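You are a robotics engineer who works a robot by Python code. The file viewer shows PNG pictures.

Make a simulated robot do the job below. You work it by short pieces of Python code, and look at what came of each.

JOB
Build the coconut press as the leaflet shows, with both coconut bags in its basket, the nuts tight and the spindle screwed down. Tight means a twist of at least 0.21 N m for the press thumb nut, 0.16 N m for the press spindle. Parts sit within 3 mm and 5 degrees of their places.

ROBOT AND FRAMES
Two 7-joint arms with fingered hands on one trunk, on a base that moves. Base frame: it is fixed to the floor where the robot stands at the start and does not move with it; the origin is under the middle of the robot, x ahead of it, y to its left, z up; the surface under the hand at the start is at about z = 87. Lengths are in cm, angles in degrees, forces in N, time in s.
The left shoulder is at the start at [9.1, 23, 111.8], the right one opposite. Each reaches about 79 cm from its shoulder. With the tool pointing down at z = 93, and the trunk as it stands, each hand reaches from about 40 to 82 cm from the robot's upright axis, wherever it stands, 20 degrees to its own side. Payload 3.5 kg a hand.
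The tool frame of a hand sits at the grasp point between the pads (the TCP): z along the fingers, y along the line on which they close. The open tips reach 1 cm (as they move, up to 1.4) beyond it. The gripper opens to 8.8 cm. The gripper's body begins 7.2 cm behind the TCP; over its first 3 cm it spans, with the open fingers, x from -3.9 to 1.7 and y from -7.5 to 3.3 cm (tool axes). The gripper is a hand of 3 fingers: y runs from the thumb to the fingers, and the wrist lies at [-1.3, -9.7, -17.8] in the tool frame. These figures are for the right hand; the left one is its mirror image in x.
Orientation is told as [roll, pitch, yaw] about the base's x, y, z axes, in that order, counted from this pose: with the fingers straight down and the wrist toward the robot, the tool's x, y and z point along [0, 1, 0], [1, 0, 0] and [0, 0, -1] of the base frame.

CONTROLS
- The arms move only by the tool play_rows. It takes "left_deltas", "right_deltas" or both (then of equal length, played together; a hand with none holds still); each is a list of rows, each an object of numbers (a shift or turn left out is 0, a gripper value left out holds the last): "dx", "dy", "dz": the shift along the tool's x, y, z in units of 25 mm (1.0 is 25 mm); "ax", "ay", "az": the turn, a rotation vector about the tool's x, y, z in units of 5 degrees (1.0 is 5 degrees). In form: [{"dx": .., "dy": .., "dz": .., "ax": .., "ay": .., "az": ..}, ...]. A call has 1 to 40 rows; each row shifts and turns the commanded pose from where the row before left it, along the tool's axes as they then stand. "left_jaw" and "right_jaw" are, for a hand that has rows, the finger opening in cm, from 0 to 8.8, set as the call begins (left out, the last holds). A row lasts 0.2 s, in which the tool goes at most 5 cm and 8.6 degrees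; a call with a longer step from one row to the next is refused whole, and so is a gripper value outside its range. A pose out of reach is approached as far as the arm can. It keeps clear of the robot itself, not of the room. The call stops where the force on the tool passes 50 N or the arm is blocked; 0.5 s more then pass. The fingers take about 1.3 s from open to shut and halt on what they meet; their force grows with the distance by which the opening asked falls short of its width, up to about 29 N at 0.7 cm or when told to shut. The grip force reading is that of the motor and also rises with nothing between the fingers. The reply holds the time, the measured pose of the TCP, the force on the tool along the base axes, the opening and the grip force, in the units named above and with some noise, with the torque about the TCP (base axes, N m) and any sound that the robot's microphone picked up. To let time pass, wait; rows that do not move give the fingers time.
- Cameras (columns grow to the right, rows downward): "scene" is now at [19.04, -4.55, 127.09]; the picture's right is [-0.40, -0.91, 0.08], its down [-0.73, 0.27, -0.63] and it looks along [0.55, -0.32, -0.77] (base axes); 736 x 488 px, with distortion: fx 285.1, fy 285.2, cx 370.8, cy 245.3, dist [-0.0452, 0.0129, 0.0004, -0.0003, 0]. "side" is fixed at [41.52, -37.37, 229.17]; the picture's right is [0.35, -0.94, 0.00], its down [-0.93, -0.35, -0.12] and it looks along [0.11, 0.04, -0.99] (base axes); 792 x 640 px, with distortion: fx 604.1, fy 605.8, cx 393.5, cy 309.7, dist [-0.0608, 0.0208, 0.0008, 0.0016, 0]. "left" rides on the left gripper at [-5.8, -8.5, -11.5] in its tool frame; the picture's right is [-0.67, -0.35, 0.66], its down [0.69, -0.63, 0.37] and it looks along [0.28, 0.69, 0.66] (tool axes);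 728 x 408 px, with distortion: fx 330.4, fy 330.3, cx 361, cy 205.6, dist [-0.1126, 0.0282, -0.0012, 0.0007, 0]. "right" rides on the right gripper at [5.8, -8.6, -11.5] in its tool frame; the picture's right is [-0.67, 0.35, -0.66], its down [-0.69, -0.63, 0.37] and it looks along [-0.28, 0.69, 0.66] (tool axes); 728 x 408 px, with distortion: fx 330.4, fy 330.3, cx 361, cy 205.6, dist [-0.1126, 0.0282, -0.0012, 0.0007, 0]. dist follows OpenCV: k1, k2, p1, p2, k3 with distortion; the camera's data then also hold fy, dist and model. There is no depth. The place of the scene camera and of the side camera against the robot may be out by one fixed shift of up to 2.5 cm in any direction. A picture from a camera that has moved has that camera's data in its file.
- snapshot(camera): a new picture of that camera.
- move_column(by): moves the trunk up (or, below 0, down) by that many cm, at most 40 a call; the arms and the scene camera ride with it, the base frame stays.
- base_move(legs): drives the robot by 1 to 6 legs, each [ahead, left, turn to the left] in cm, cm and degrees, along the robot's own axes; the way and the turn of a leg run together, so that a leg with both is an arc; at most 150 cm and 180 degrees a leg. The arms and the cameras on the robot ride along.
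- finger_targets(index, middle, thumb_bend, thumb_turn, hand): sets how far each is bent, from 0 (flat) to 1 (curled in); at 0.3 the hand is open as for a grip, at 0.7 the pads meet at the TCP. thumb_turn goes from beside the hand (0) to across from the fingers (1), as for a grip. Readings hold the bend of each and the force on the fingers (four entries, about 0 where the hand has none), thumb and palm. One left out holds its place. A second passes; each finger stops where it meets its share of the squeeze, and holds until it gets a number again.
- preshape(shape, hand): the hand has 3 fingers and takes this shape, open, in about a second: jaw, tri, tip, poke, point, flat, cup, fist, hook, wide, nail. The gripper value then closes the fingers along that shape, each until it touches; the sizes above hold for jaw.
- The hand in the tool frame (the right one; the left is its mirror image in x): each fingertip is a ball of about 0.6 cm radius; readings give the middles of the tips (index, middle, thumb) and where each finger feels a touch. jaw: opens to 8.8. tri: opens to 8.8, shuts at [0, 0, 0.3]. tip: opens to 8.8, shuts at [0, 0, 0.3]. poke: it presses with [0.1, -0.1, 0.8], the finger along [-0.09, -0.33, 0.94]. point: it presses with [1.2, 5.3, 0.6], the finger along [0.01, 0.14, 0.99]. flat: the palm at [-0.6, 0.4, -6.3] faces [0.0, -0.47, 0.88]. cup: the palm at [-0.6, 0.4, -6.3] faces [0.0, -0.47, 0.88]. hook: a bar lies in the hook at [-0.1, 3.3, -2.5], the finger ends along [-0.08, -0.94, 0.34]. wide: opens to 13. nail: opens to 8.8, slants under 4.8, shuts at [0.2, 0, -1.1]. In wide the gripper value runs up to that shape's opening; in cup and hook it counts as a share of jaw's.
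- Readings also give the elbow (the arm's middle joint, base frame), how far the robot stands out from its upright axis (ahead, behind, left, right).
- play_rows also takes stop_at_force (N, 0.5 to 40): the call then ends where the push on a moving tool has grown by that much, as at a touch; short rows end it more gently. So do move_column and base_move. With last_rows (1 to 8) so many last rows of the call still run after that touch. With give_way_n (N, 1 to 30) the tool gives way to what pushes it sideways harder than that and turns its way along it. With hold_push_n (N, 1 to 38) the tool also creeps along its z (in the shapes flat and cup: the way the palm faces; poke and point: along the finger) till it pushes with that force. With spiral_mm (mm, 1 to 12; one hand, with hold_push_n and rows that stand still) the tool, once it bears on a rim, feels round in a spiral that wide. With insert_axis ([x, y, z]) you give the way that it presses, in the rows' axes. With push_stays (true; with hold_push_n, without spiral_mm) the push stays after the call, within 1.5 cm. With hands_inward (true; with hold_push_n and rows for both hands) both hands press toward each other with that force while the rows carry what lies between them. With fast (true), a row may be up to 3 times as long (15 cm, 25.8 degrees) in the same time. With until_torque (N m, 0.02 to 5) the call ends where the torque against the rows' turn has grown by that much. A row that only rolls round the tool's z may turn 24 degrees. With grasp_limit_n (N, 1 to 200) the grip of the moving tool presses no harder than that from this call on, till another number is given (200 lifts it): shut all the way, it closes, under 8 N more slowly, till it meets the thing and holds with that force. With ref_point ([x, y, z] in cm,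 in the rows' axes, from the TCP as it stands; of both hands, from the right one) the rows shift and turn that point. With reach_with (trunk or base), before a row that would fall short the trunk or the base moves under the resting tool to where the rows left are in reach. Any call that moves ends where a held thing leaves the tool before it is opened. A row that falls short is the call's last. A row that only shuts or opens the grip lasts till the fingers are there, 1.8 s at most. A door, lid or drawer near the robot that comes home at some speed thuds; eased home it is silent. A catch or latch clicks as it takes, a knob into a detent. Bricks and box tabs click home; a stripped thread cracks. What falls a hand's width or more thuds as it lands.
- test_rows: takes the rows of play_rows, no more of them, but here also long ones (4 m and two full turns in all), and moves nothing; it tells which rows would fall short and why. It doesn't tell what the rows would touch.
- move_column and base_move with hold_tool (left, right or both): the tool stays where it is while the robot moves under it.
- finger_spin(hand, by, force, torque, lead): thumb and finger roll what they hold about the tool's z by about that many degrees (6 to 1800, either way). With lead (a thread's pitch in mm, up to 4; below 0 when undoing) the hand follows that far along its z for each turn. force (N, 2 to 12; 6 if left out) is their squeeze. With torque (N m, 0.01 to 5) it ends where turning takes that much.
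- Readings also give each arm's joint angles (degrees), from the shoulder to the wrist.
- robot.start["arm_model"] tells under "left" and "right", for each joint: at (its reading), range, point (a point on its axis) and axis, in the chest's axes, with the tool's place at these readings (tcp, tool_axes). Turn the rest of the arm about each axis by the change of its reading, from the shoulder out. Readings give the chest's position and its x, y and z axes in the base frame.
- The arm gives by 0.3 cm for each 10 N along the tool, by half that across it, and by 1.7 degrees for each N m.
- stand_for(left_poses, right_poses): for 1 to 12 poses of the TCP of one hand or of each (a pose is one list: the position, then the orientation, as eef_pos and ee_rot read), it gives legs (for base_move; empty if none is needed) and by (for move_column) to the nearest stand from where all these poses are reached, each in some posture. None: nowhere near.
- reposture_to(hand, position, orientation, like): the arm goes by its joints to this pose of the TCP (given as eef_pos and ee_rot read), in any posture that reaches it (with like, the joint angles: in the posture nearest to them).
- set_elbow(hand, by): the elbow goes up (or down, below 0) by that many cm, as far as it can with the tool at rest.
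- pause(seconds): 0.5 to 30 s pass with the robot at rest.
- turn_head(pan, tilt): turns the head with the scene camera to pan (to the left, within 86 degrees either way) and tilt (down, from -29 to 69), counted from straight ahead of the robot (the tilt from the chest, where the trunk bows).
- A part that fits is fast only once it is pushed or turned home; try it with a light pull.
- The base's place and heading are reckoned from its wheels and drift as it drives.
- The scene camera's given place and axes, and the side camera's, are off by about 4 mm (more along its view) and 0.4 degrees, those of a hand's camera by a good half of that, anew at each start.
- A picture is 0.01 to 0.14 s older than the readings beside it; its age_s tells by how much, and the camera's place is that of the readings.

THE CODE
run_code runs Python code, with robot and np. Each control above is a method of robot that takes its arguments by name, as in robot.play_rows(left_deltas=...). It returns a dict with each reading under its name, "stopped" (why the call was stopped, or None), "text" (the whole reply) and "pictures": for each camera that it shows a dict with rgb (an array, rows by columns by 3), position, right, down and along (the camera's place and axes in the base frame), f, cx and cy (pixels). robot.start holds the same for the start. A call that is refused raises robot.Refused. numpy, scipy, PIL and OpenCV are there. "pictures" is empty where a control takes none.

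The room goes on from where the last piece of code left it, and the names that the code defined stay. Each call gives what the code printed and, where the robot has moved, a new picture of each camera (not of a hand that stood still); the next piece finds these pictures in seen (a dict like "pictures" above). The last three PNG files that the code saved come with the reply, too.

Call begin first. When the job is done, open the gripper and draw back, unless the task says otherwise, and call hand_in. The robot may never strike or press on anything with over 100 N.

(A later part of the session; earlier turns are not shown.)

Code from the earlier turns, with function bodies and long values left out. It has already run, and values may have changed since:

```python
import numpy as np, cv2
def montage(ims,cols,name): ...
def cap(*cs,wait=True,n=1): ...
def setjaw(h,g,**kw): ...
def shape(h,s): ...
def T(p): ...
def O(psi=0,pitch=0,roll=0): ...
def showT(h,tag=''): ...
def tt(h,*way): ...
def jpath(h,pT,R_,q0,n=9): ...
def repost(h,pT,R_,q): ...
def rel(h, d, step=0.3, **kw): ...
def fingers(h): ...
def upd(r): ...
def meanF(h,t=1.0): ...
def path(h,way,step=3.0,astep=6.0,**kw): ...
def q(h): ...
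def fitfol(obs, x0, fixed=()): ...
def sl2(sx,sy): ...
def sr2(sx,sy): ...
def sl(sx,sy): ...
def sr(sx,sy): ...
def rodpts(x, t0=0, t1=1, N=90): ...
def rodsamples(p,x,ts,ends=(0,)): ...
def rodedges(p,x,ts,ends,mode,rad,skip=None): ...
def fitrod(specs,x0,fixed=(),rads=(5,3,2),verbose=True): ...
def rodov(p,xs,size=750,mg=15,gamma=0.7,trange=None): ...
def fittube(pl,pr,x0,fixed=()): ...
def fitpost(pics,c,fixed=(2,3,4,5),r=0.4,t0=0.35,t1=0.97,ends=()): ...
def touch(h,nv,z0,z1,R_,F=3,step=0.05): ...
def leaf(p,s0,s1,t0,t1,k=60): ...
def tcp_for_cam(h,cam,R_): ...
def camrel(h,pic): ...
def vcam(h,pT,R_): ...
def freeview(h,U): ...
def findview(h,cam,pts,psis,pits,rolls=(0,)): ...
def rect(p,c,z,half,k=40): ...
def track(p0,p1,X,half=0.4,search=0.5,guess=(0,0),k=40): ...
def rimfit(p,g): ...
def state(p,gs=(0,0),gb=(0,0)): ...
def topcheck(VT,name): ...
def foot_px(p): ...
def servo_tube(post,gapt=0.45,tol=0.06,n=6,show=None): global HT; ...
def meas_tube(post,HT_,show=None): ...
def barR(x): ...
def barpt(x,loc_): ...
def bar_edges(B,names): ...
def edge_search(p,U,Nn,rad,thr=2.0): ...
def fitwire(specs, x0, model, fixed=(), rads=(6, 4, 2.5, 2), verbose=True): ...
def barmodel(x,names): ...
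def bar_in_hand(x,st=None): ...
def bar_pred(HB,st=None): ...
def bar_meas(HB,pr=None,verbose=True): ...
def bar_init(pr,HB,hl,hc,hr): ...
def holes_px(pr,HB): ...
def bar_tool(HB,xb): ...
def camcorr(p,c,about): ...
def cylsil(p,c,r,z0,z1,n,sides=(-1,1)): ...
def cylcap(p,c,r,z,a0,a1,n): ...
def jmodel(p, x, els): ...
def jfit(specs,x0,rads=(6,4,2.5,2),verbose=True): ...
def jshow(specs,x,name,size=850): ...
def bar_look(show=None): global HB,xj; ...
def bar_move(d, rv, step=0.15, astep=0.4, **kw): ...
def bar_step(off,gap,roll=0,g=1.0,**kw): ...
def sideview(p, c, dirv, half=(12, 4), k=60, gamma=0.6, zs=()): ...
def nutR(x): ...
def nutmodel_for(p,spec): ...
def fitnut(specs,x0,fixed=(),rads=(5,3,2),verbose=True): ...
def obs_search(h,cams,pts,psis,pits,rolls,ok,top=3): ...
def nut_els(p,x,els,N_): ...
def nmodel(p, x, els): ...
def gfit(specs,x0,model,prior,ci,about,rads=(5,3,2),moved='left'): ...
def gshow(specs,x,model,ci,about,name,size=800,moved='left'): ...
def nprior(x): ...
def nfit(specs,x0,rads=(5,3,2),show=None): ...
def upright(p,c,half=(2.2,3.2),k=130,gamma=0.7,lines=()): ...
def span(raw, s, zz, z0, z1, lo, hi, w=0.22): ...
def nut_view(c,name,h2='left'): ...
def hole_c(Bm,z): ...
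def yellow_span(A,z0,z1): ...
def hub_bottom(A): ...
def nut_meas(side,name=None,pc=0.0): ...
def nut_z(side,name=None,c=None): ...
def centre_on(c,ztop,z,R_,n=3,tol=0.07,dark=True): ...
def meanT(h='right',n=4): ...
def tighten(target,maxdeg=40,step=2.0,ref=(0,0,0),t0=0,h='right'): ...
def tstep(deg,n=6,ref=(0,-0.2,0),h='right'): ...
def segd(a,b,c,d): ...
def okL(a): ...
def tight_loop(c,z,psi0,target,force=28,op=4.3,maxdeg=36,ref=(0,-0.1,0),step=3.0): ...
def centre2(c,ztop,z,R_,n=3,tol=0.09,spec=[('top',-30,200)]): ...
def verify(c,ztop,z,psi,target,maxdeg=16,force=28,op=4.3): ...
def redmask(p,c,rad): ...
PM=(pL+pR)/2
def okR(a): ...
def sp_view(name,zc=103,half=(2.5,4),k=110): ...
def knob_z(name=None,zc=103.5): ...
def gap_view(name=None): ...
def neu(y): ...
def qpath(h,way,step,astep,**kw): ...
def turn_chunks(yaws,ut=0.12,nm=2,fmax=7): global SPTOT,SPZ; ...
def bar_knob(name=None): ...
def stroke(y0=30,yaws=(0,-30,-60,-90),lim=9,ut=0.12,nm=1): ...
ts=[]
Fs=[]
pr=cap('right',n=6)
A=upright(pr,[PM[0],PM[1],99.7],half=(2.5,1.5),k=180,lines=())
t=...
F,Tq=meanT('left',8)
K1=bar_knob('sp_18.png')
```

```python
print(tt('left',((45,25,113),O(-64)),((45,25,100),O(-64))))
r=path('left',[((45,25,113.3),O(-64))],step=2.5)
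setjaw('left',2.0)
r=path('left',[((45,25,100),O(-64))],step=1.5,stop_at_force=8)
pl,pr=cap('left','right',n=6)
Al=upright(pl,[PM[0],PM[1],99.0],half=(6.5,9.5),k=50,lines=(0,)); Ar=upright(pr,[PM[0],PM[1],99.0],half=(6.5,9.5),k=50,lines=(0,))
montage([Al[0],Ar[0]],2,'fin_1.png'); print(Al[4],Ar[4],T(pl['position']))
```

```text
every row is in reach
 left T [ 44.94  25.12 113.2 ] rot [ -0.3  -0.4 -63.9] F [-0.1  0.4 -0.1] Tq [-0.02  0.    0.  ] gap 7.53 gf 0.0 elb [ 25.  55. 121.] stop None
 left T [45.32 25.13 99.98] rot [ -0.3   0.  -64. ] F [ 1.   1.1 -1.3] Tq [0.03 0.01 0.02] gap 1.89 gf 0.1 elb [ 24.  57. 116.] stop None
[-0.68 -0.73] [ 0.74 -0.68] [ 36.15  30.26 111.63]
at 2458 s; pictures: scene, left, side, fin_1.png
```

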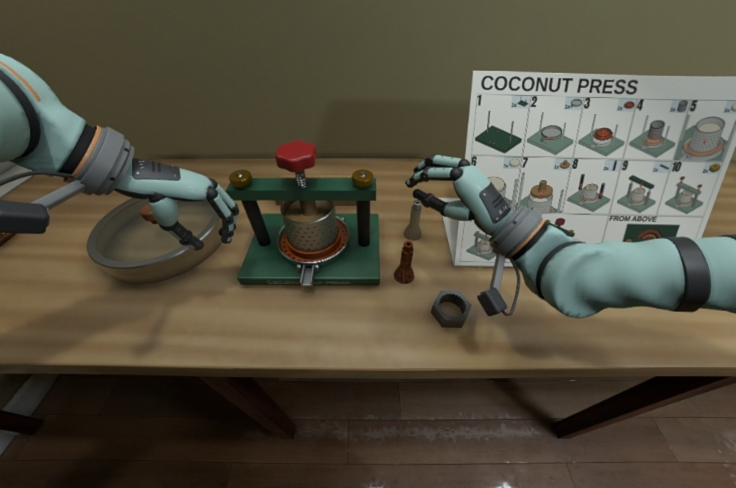

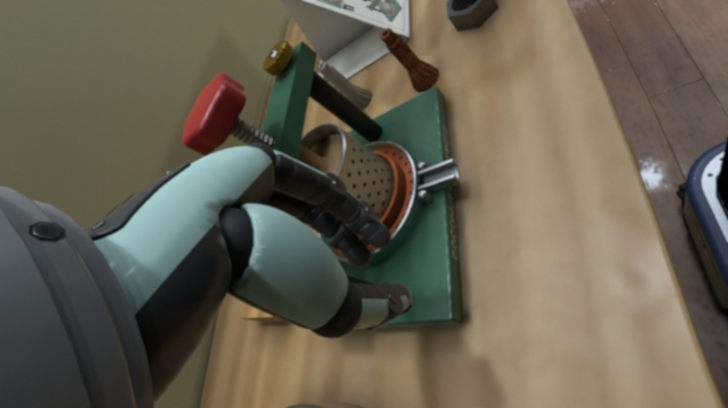

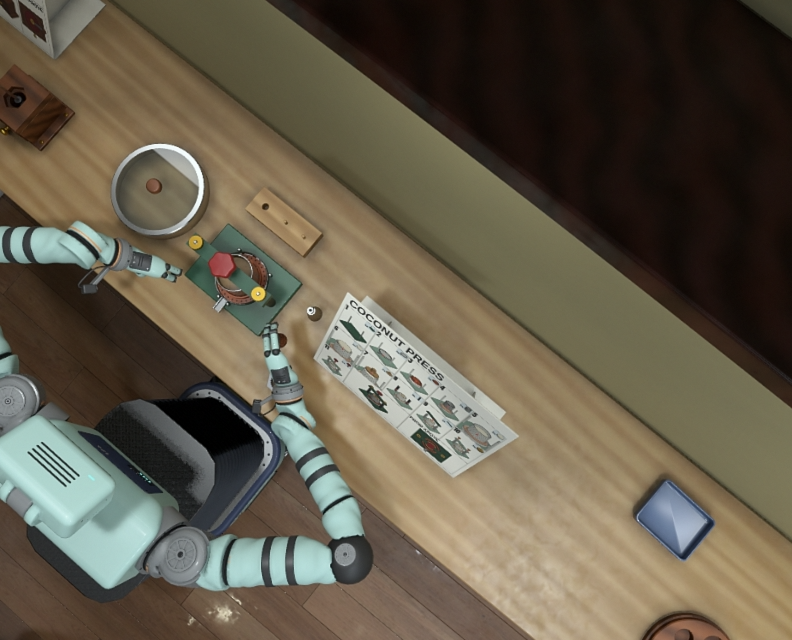

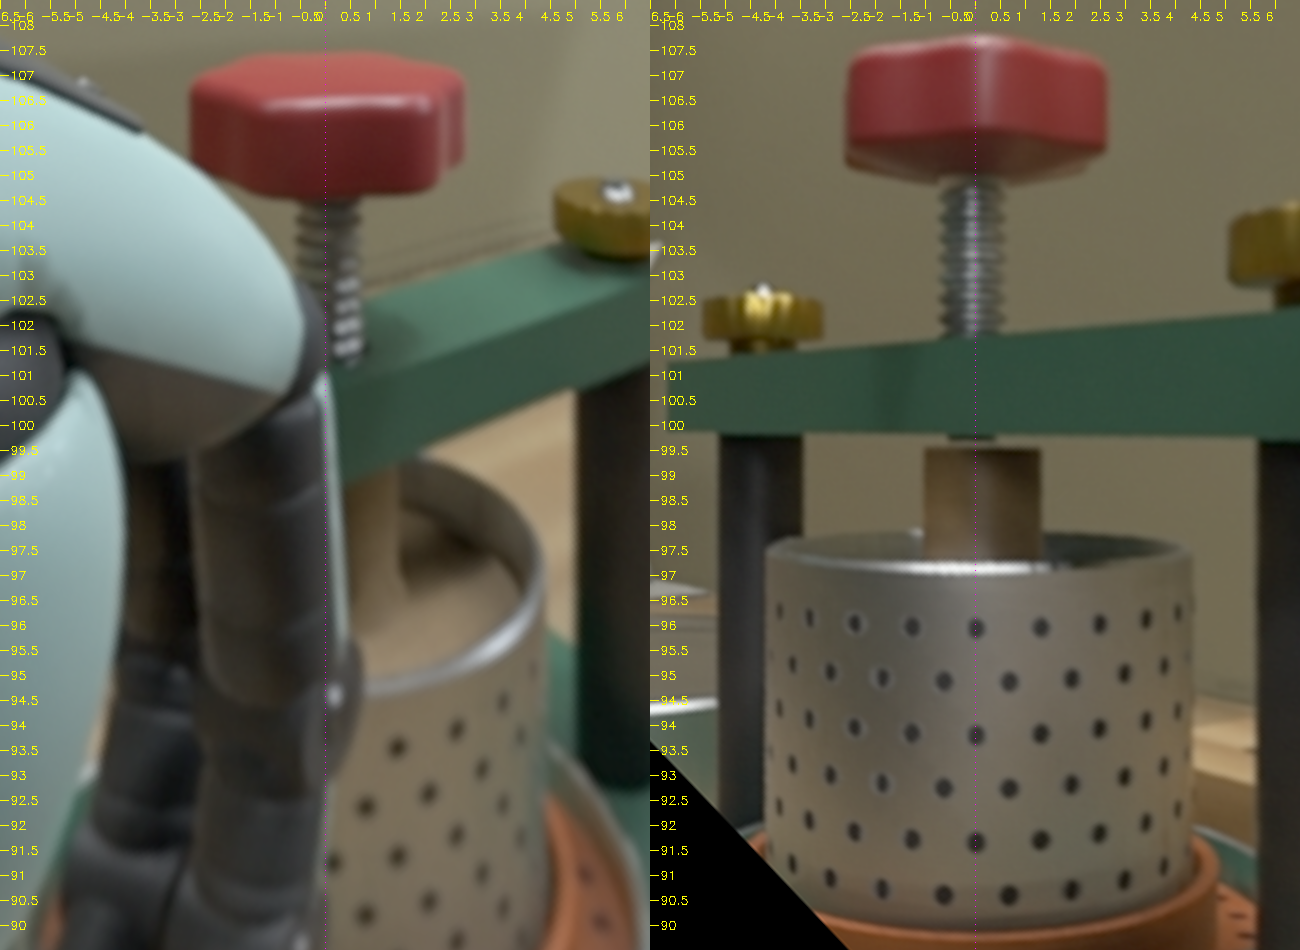

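```python
r=path('left',[((45.3,29.0,100),O(-40))],step=1.5,stop_at_force=8)
pl=cap('left',n=8)
Al=upright(pl,[PM[0],PM[1],98.0],half=(8,10),k=60,lines=(0,))
montage([Al[0]],1,'fin_2.png'); print(Al[4],T(pl['position']))
```

```text
left T [45.12 28.8  99.91] rot [  0.3  -0.1 -39.7] F [-0.6 -0.4  0.1] Tq [ 0.    0.02 -0.03] gap 1.89 gf 0.1 elb [ 20.  59. 118.] stop None
[-0.64 -0.77] [ 34.75  29.86 111.4 ]
at 2460 s; pictures: scene, left, side, fin_2.png
```

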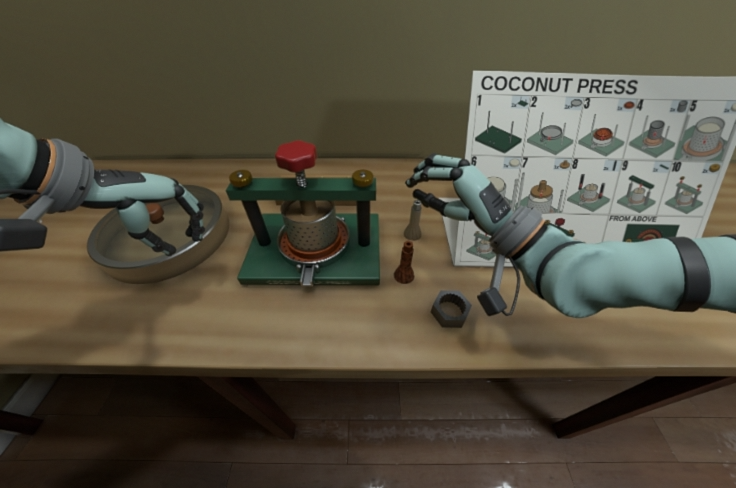

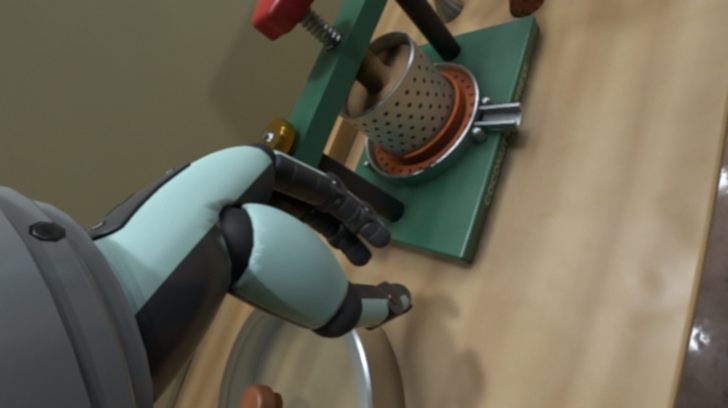

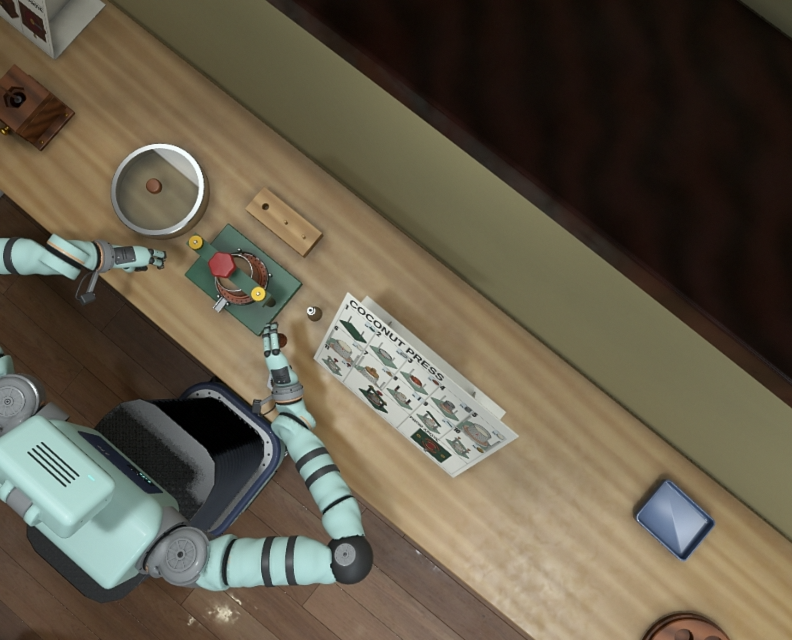

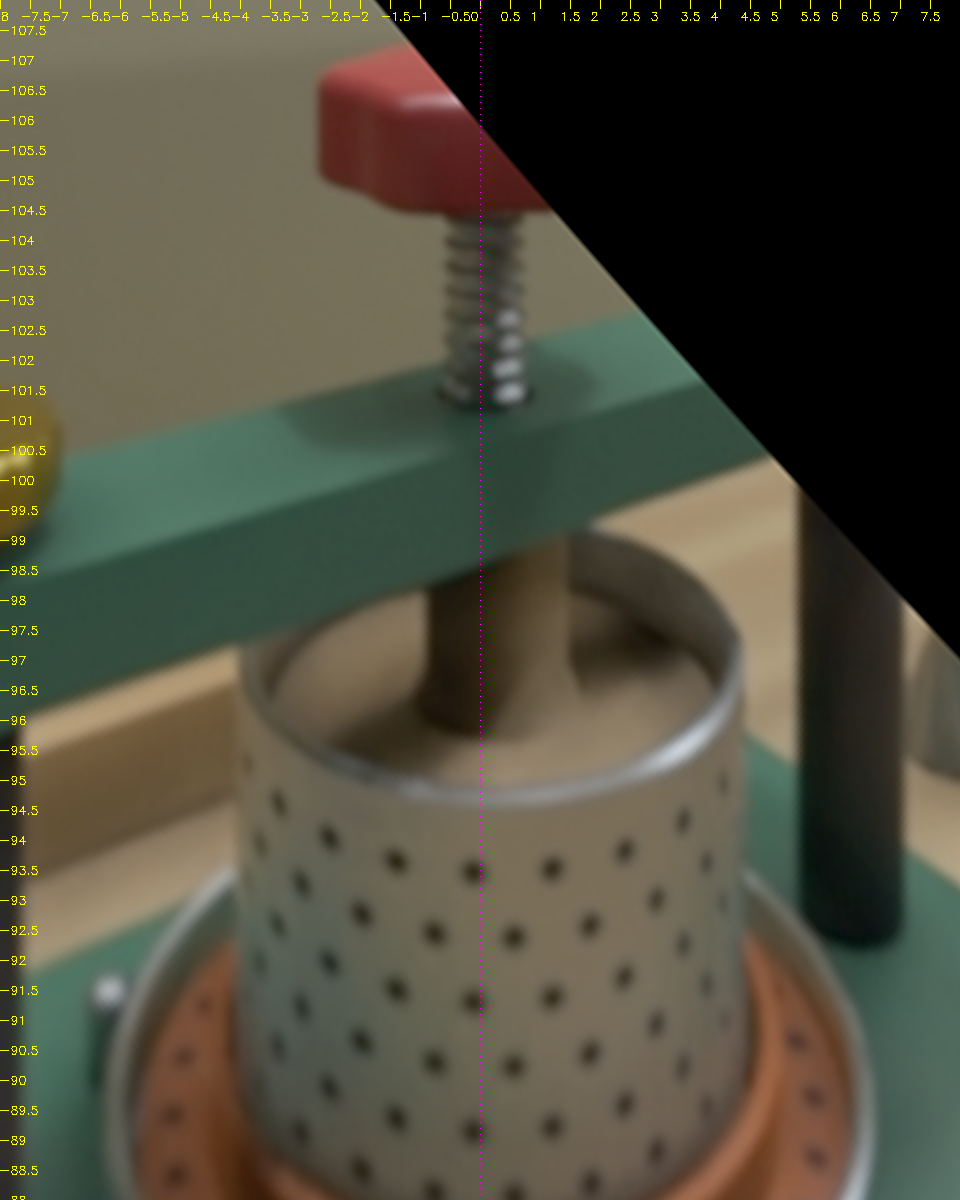

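```python
way=[((44,26,101),O(-25)),((42.5,20.5,100.5),O(-5))]
print(tt('left',*way))
r=path('left',way,step=1.5,stop_at_force=8)
pl=cap('left',n=8); PLF=pl
Al=upright(pl,[PM[0],PM[1],97.0],half=(11,12),k=50,lines=(0,))
montage([Al[0]],1,'fin_3.png'); print(Al[4],T(pl['position']))
```

```text
every row is in reach
 left T [ 42.6   20.54 100.61] rot [ 0.2 -0.1 -4.9] F [-0.3  0.7 -0.4] Tq [ 0.01 -0.03 -0.01] gap 1.89 gf 0.0 elb [ 30.  51. 120.] stop None
[-0.08 -1.  ] [ 33.68  15.62 112.05]
at 2465 s; pictures: scene, left, side, fin_3.png
```

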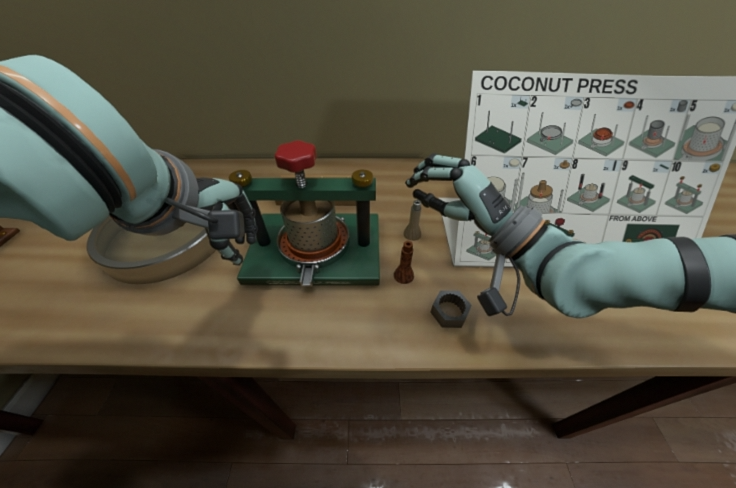

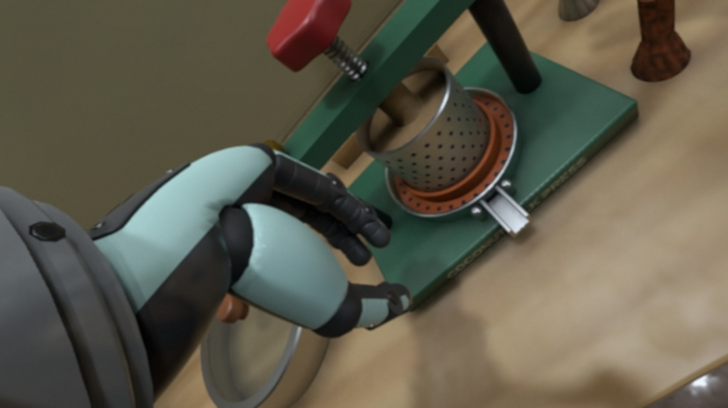

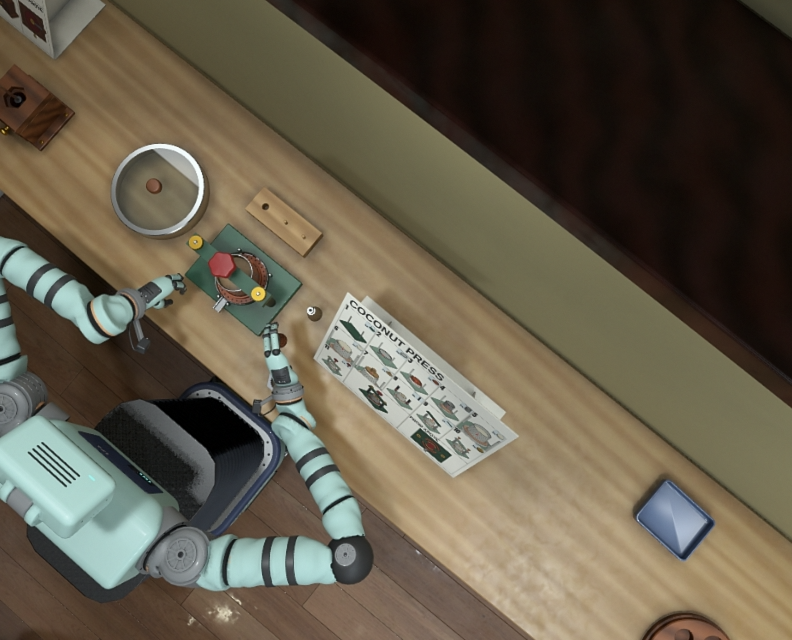

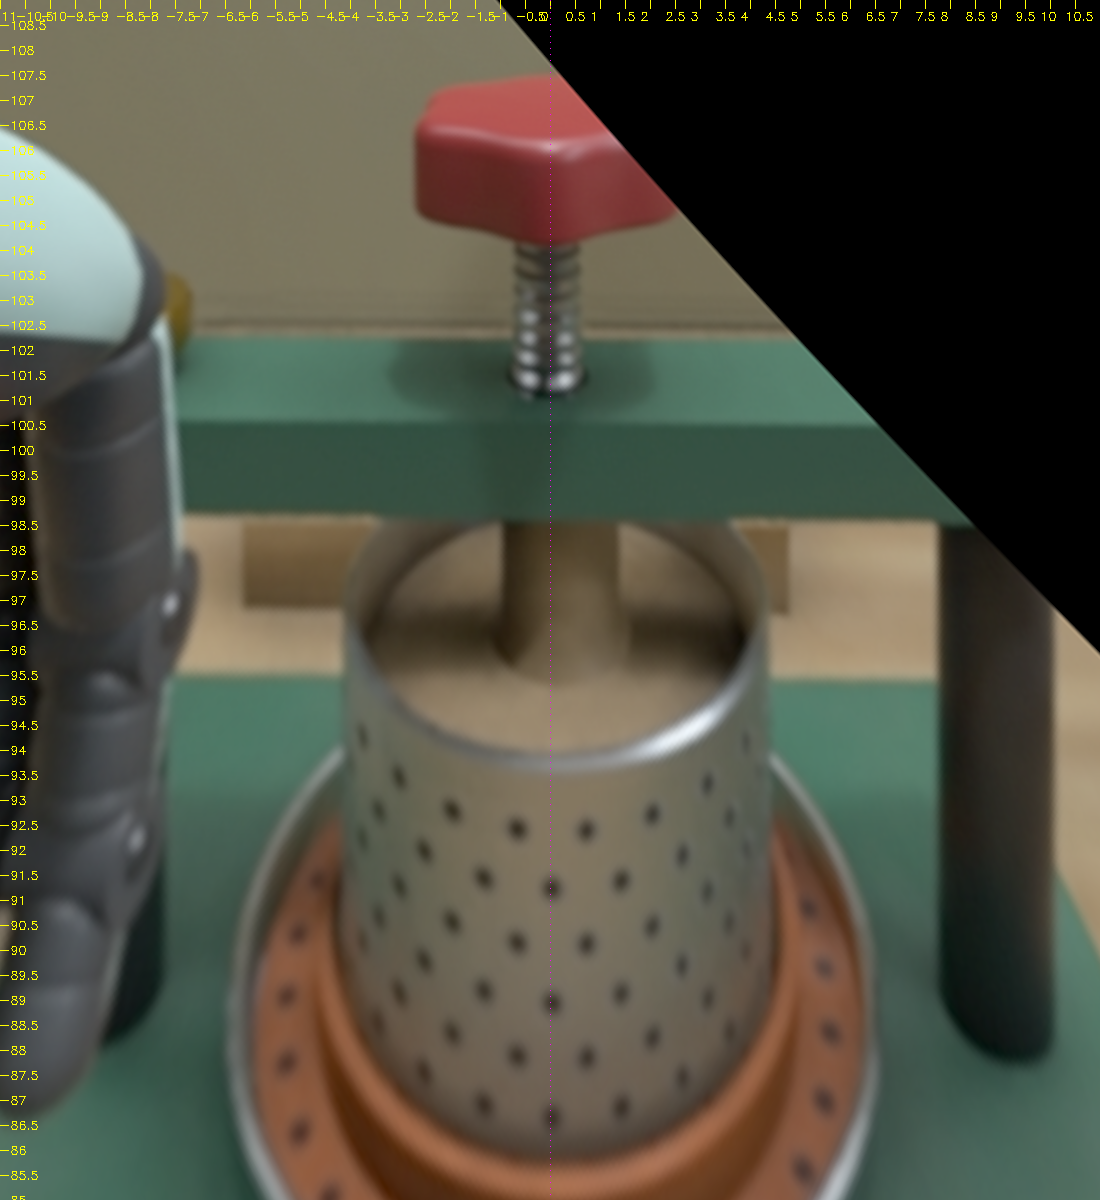

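View /workdir/runs/start0/c_7.png

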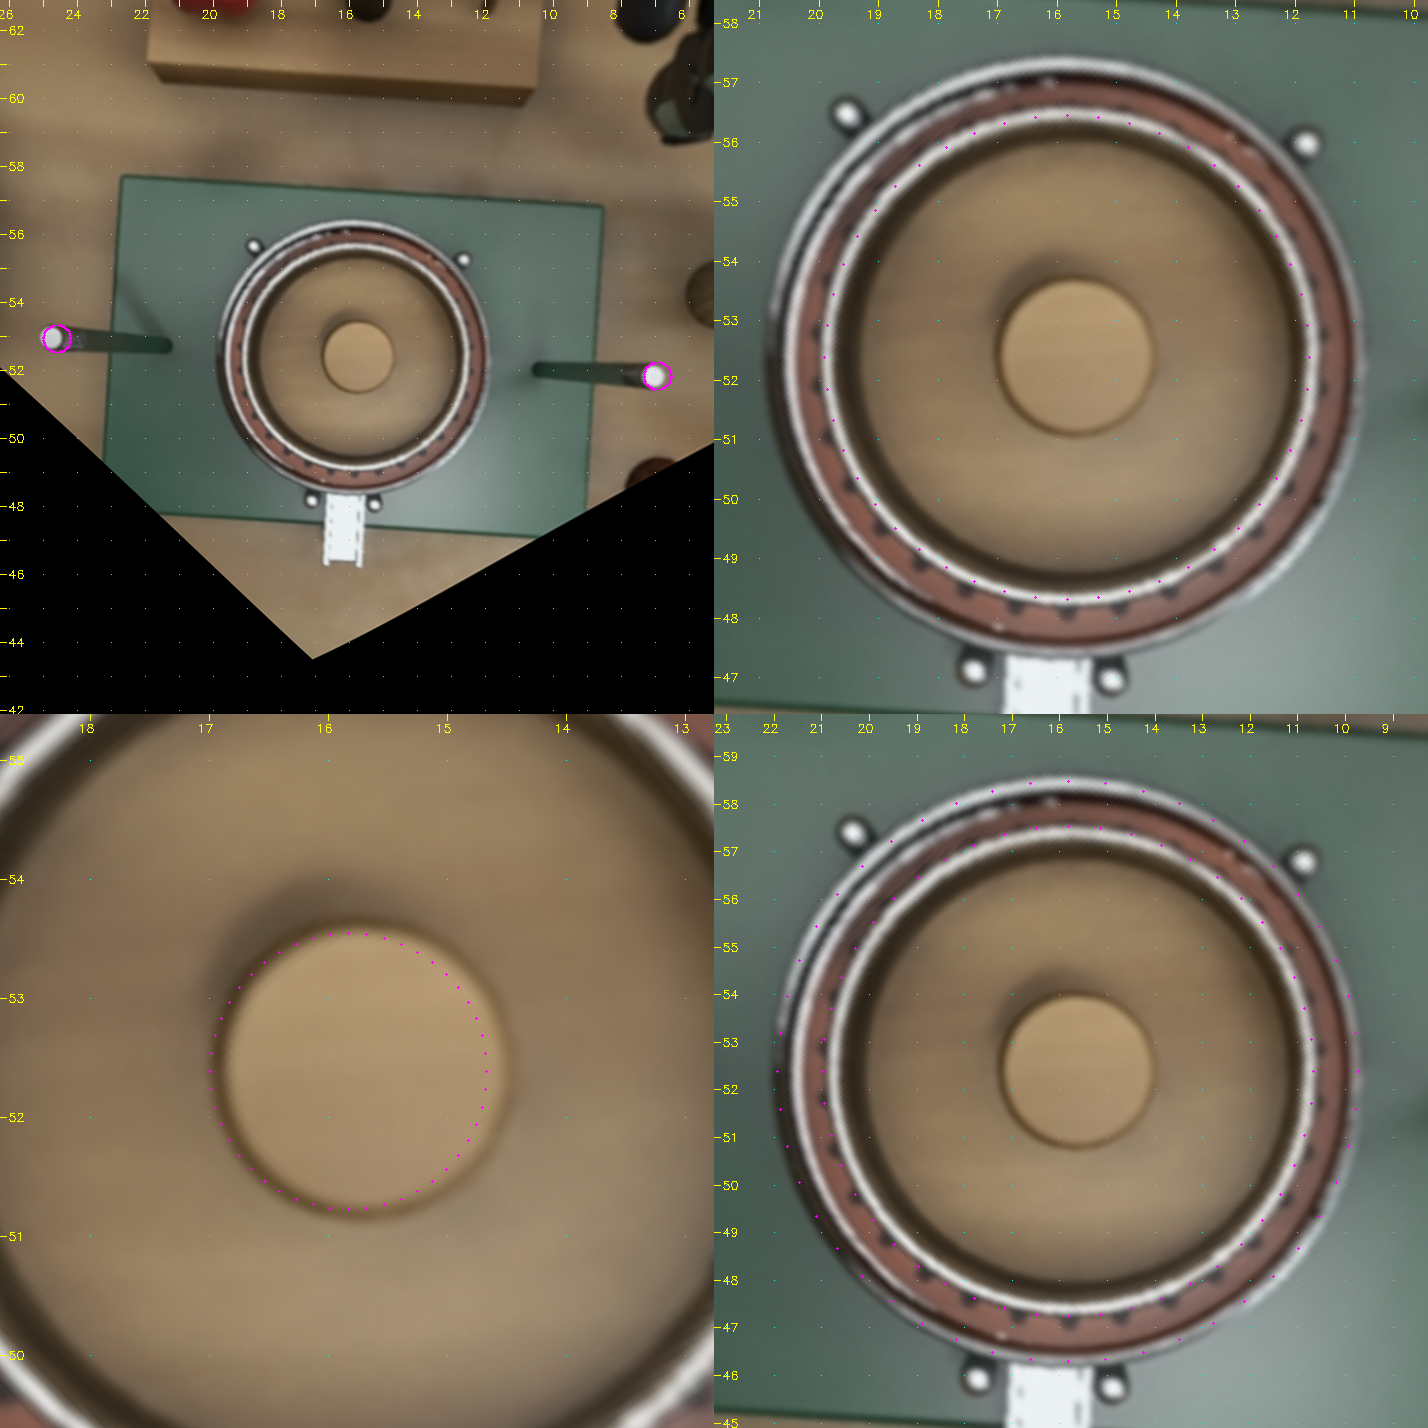

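View /workdir/runs/start0/s4_10.png

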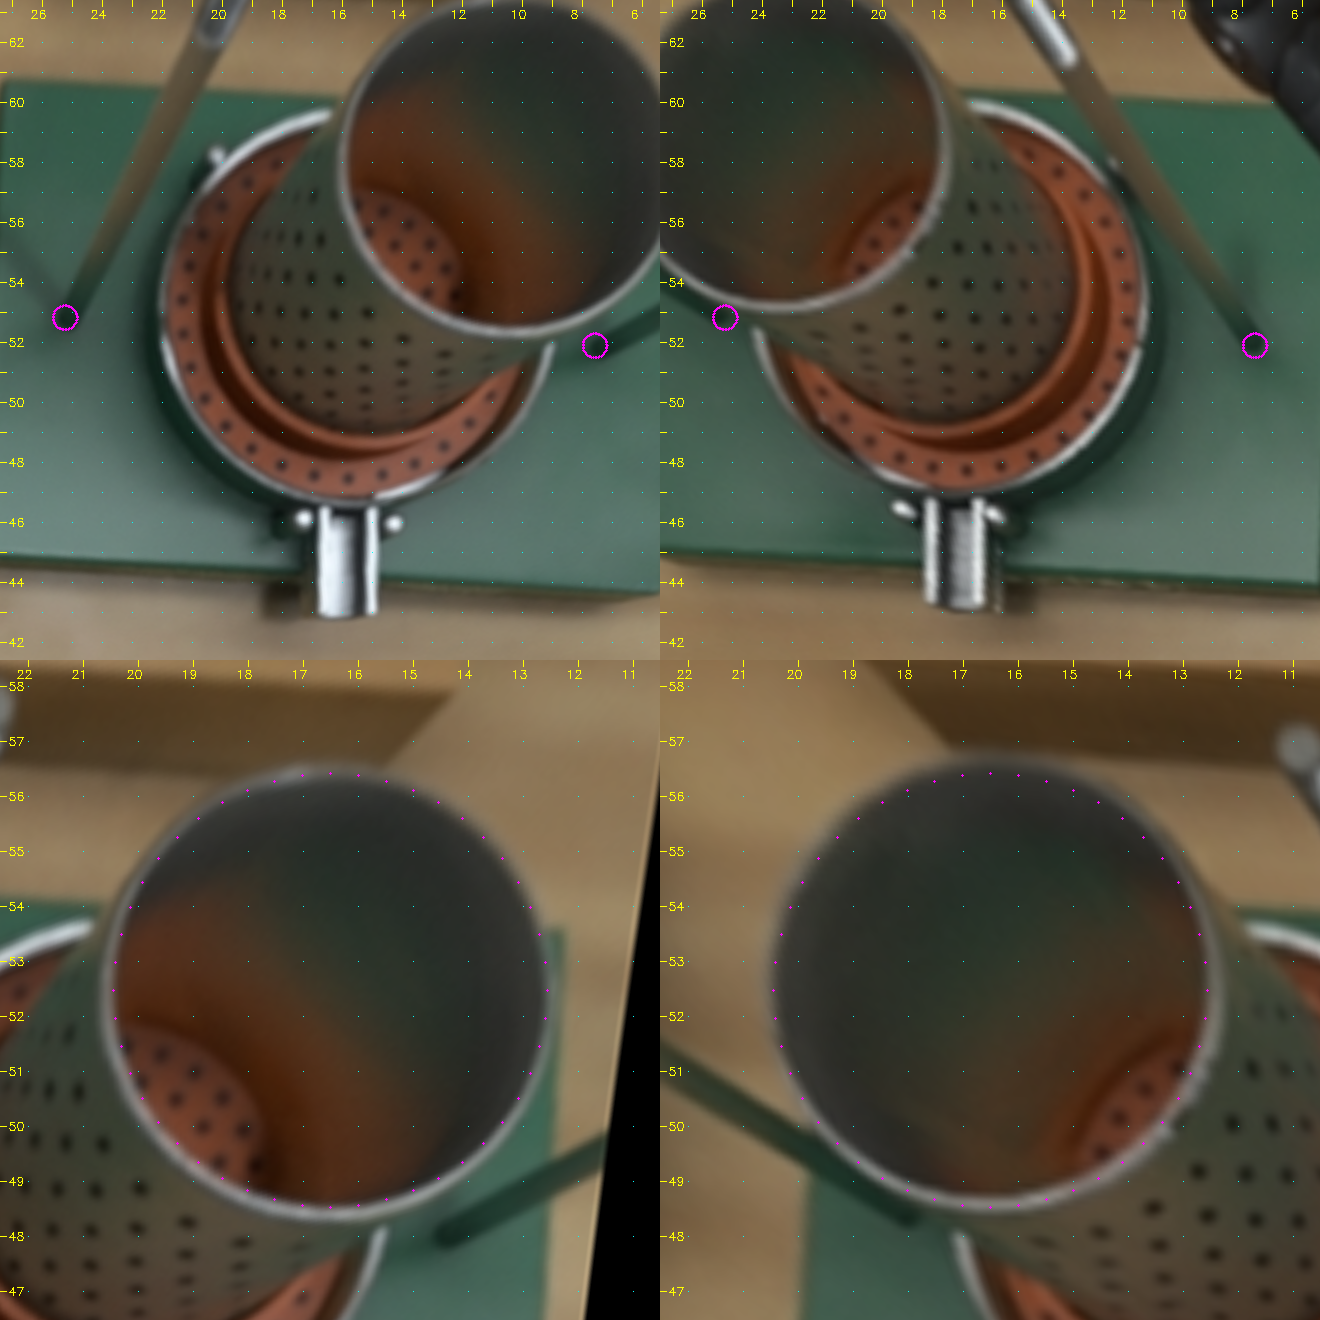

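View /workdir/runs/start0/s6_6.png

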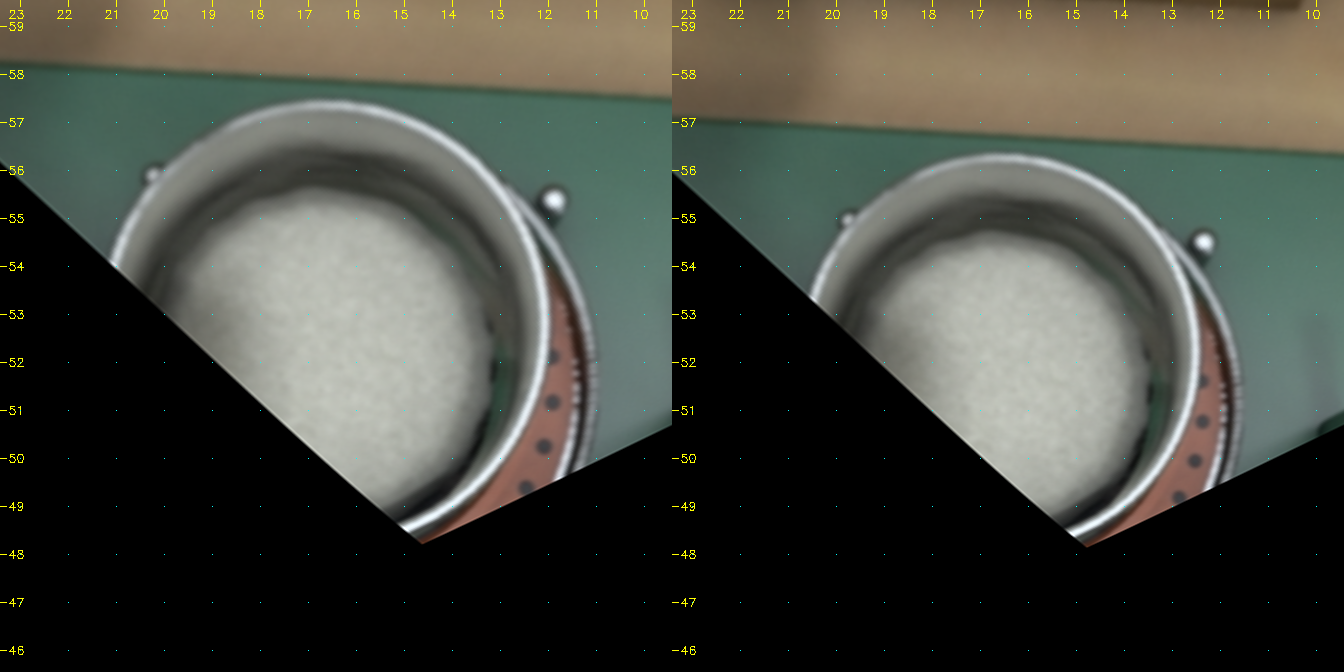

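```python
way=[((43.0,20.8,104.5),O(-3,-27))]
print(tt('left',*way))
r=path('left',way,step=1.0,astep=4,stop_at_force=8)
pl=cap('left',n=10); PLG=pl
Al=upright(pl,[PM[0],PM[1],97.0],half=(12,12),k=50,lines=(0,))
montage([Al[0]],1,'fin_4.png'); print(Al[4],T(pl['position']))
```

```text
left hand would fall short: row 3, 4 (row 3: joint 4 at its end (1 is at the shoulder); short by 0.8 cm and 6.0 degrees; another posture of the arm reaches the last pose; with reach_with the robot looks for a place from which the rows are in reach)
  >> left hand out of reach, approached as far as the arm can: row 5 (row 5: joint 4 at its end (1 is at the shoulder); short by 0.5 cm and 3.0 degrees)
 left T [ 42.72  20.68 102.57] rot [ -0.1 -14.4  -3.8] F [-0.1 -0.3 -0.5] Tq [-0.03 -0.01  0.02] gap 1.89 gf 0.1 elb [ 32.  51. 112.] stop None
[-0.07 -1.  ] [ 31.16  15.54 111.59]
at 2467 s; pictures: scene, left, side, fin_4.png
```

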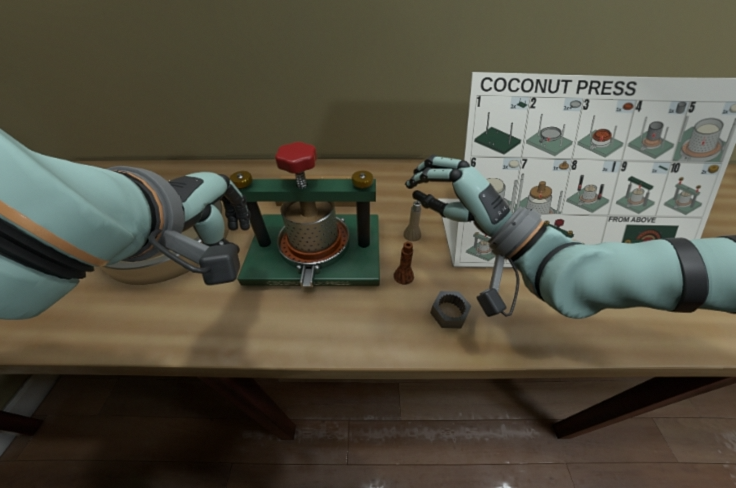

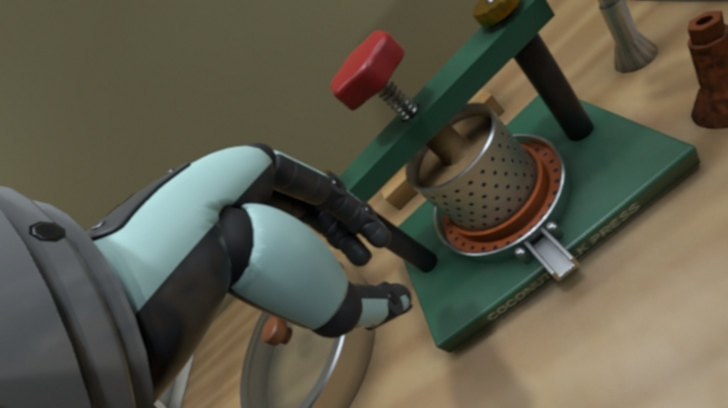

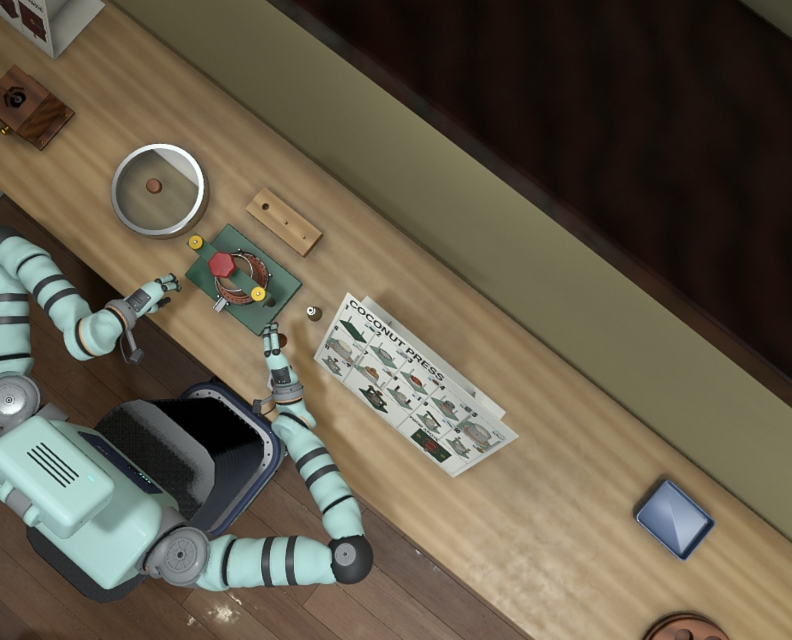

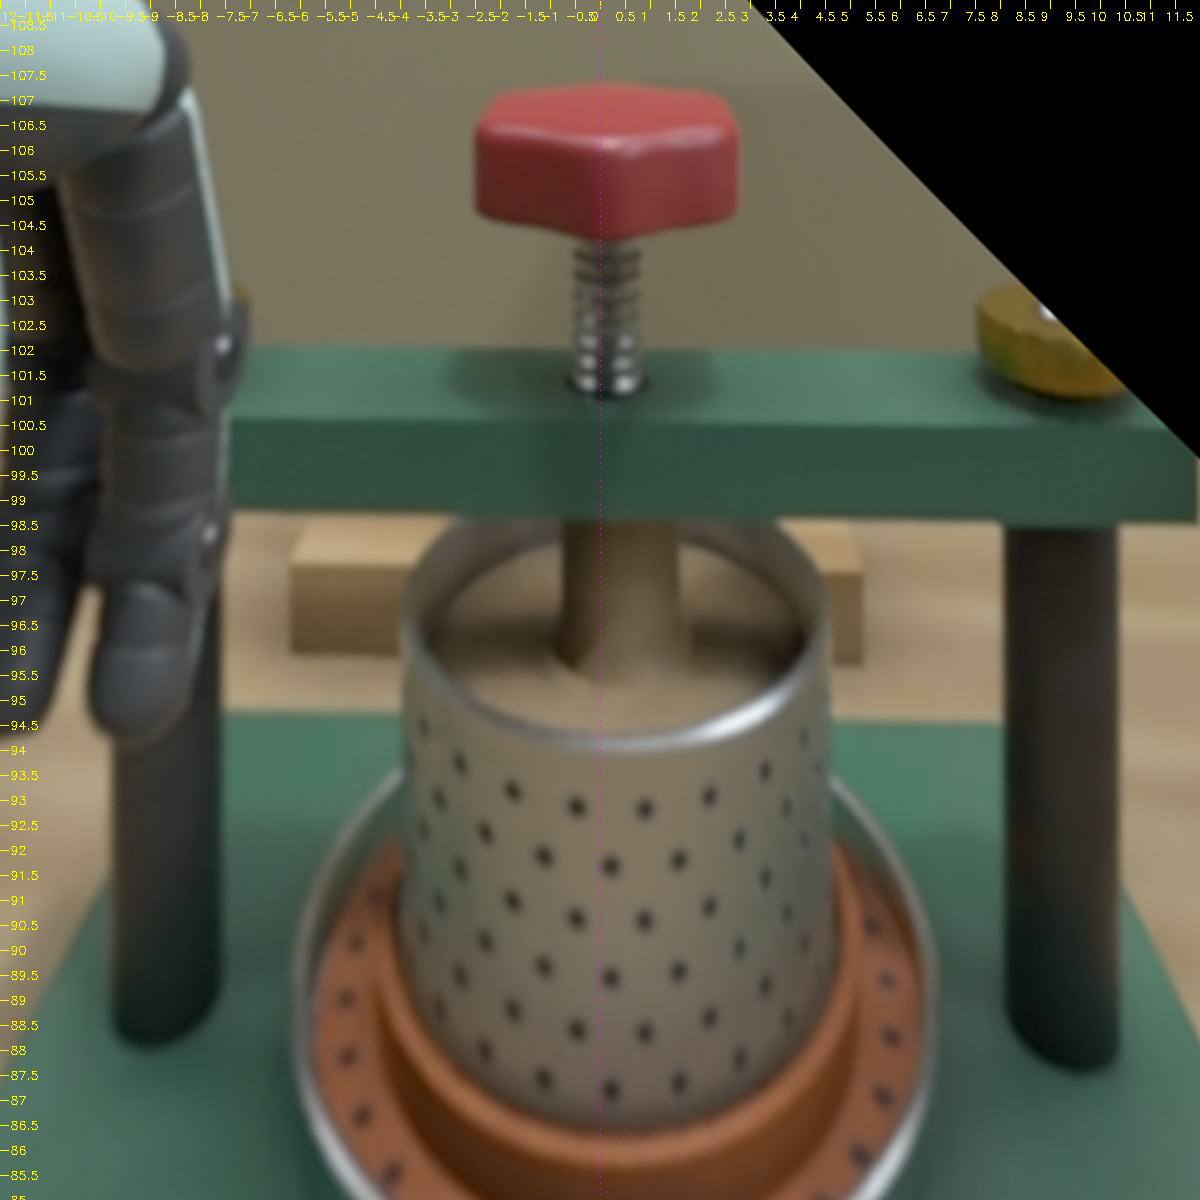

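```python
r=path('left',[((43.5,23.5,103),O(-15,-8))],step=1.0,astep=4)
print(q('left'),q('right'))
print(tt('right',((48.7,-4.5,113),O(42,-68))))
r=path('right',[((48.7,-4.5,113),O(42,-68))],step=1.5)
qb=jpath('right',(44,-4,112),O(20,-20),[99,70,-42,119,124,-110,84])
```

```text
left T [ 43.57  23.41 103.08] rot [ -0.1  -7.9 -15. ] F [ 0.1 -0.5 -0.5] Tq [-0.01 -0.   -0.02] gap 1.89 gf 0.0 elb [ 28.  55. 110.] stop None
[  71.   75.  -30.  139.  102. -110.  102.] [ 89.  74. -92. 127. 104.  52. -48.]
every row is in reach
 right T [ 48.74  -4.36 113.04] rot [  0.2 -67.9  41.8] F [-0.   0.4  0.1] Tq [ 0.02  0.06 -0.01] gap 0.71 gf 0.0 elb [ 18. -41. 118.] stop None
[100.   85.  -88.3 129.4 117.2  39.5 -40.6] [ 88.84  64.14 -36.44 129.1   95.07 -99.65  88.41] 0.0
0.0 [ 48.37  -4.12 113.31] [ -1. -68.  42.] elb [ 17. -41. 118.]
0.12 [ 44.76   0.77 112.45] [  3. -60.  53.] elb [ 19. -40. 118.]
0.25 [ 41.47   3.64 110.94] [  7. -51.  59.] elb [ 20. -40. 117.]
0.38 [ 39.16   4.76 109.26] [  9. -40.  62.] elb [ 21. -39. 117.]
0.5 [ 38.14   4.52 107.89] [  9. -29.  60.] elb [ 22. -38. 116.]
0.62 [ 38.43   3.32 107.26] [  8. -21.  55.] elb [ 23. -38. 116.]
0.75 [ 39.79   1.43 107.65] [  5. -16.  46.] elb [ 24. -37. 115.]
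0.88 [ 41.81  -1.01 109.23] [  1. -16.  34.] elb [ 24. -37. 114.]
1.0 [ 44.  -4. 112.] [ -0. -20.  20.] elb [ 25. -36. 114.]
at 2470 s; pictures: scene, right, left, side
```

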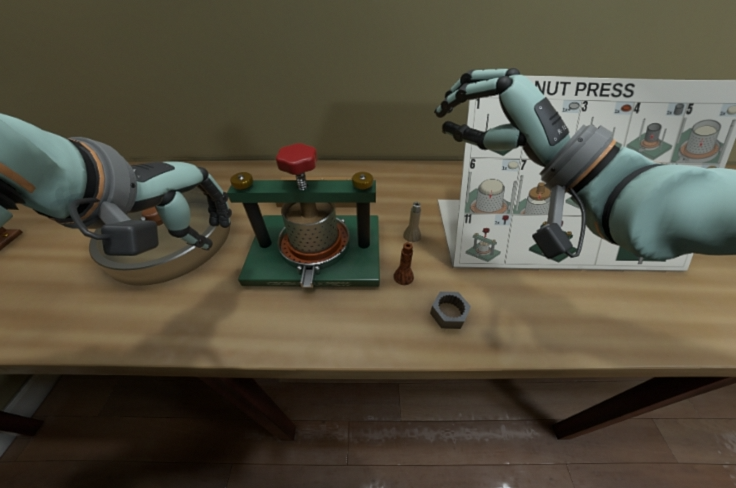

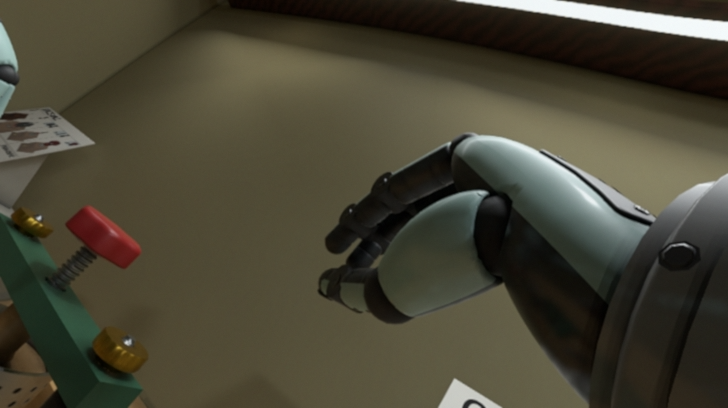

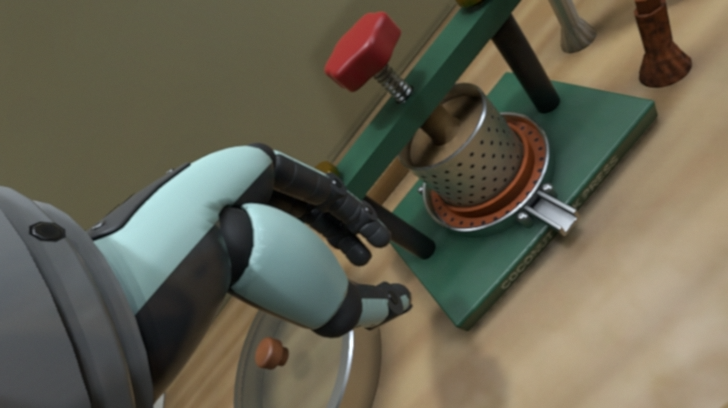

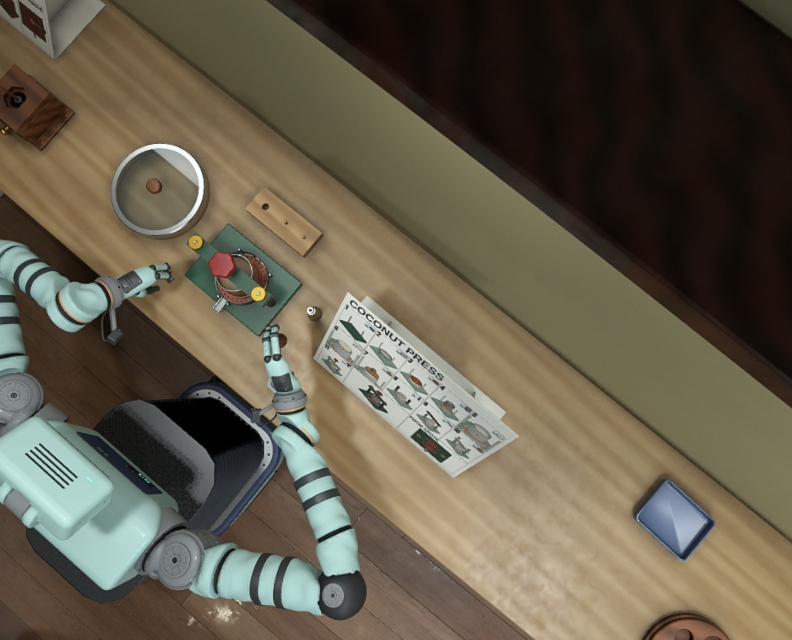

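```python
repost('right',(44,-4,112),O(20,-20),qb)
shape('right','poke') if 'shape' in globals() else None
fingers('right')
Rp=O(15,-28)
print(tt('right',((45,5.5,104),Rp),((47,6.3,93),Rp),((50.3,7.0,90.2),Rp)))
```

```text
right T [ 44.04  -3.9  111.99] rot [  0.2 -20.1  20. ] F [ 0.3  0.6 -0.1] Tq [-0.02  0.03  0.03] gap 0.71 gf 0.2 elb [ 25. -36. 115.] stop None
[91.9, 66.2, -40.0, 129.5, 94.9, -96.5, 88.9]
   gap 0.0 gf 0.0 ff [0.0, 0.1, 0.0, 0.0, 0.1, 0.0] tips [[0.09, 0.29, 0.24], [-0.71, -0.22, -3.51], [0.9, 0.1, -3.16]] touch None
every row is in reach
at 2474 s; pictures: scene, right, side
```

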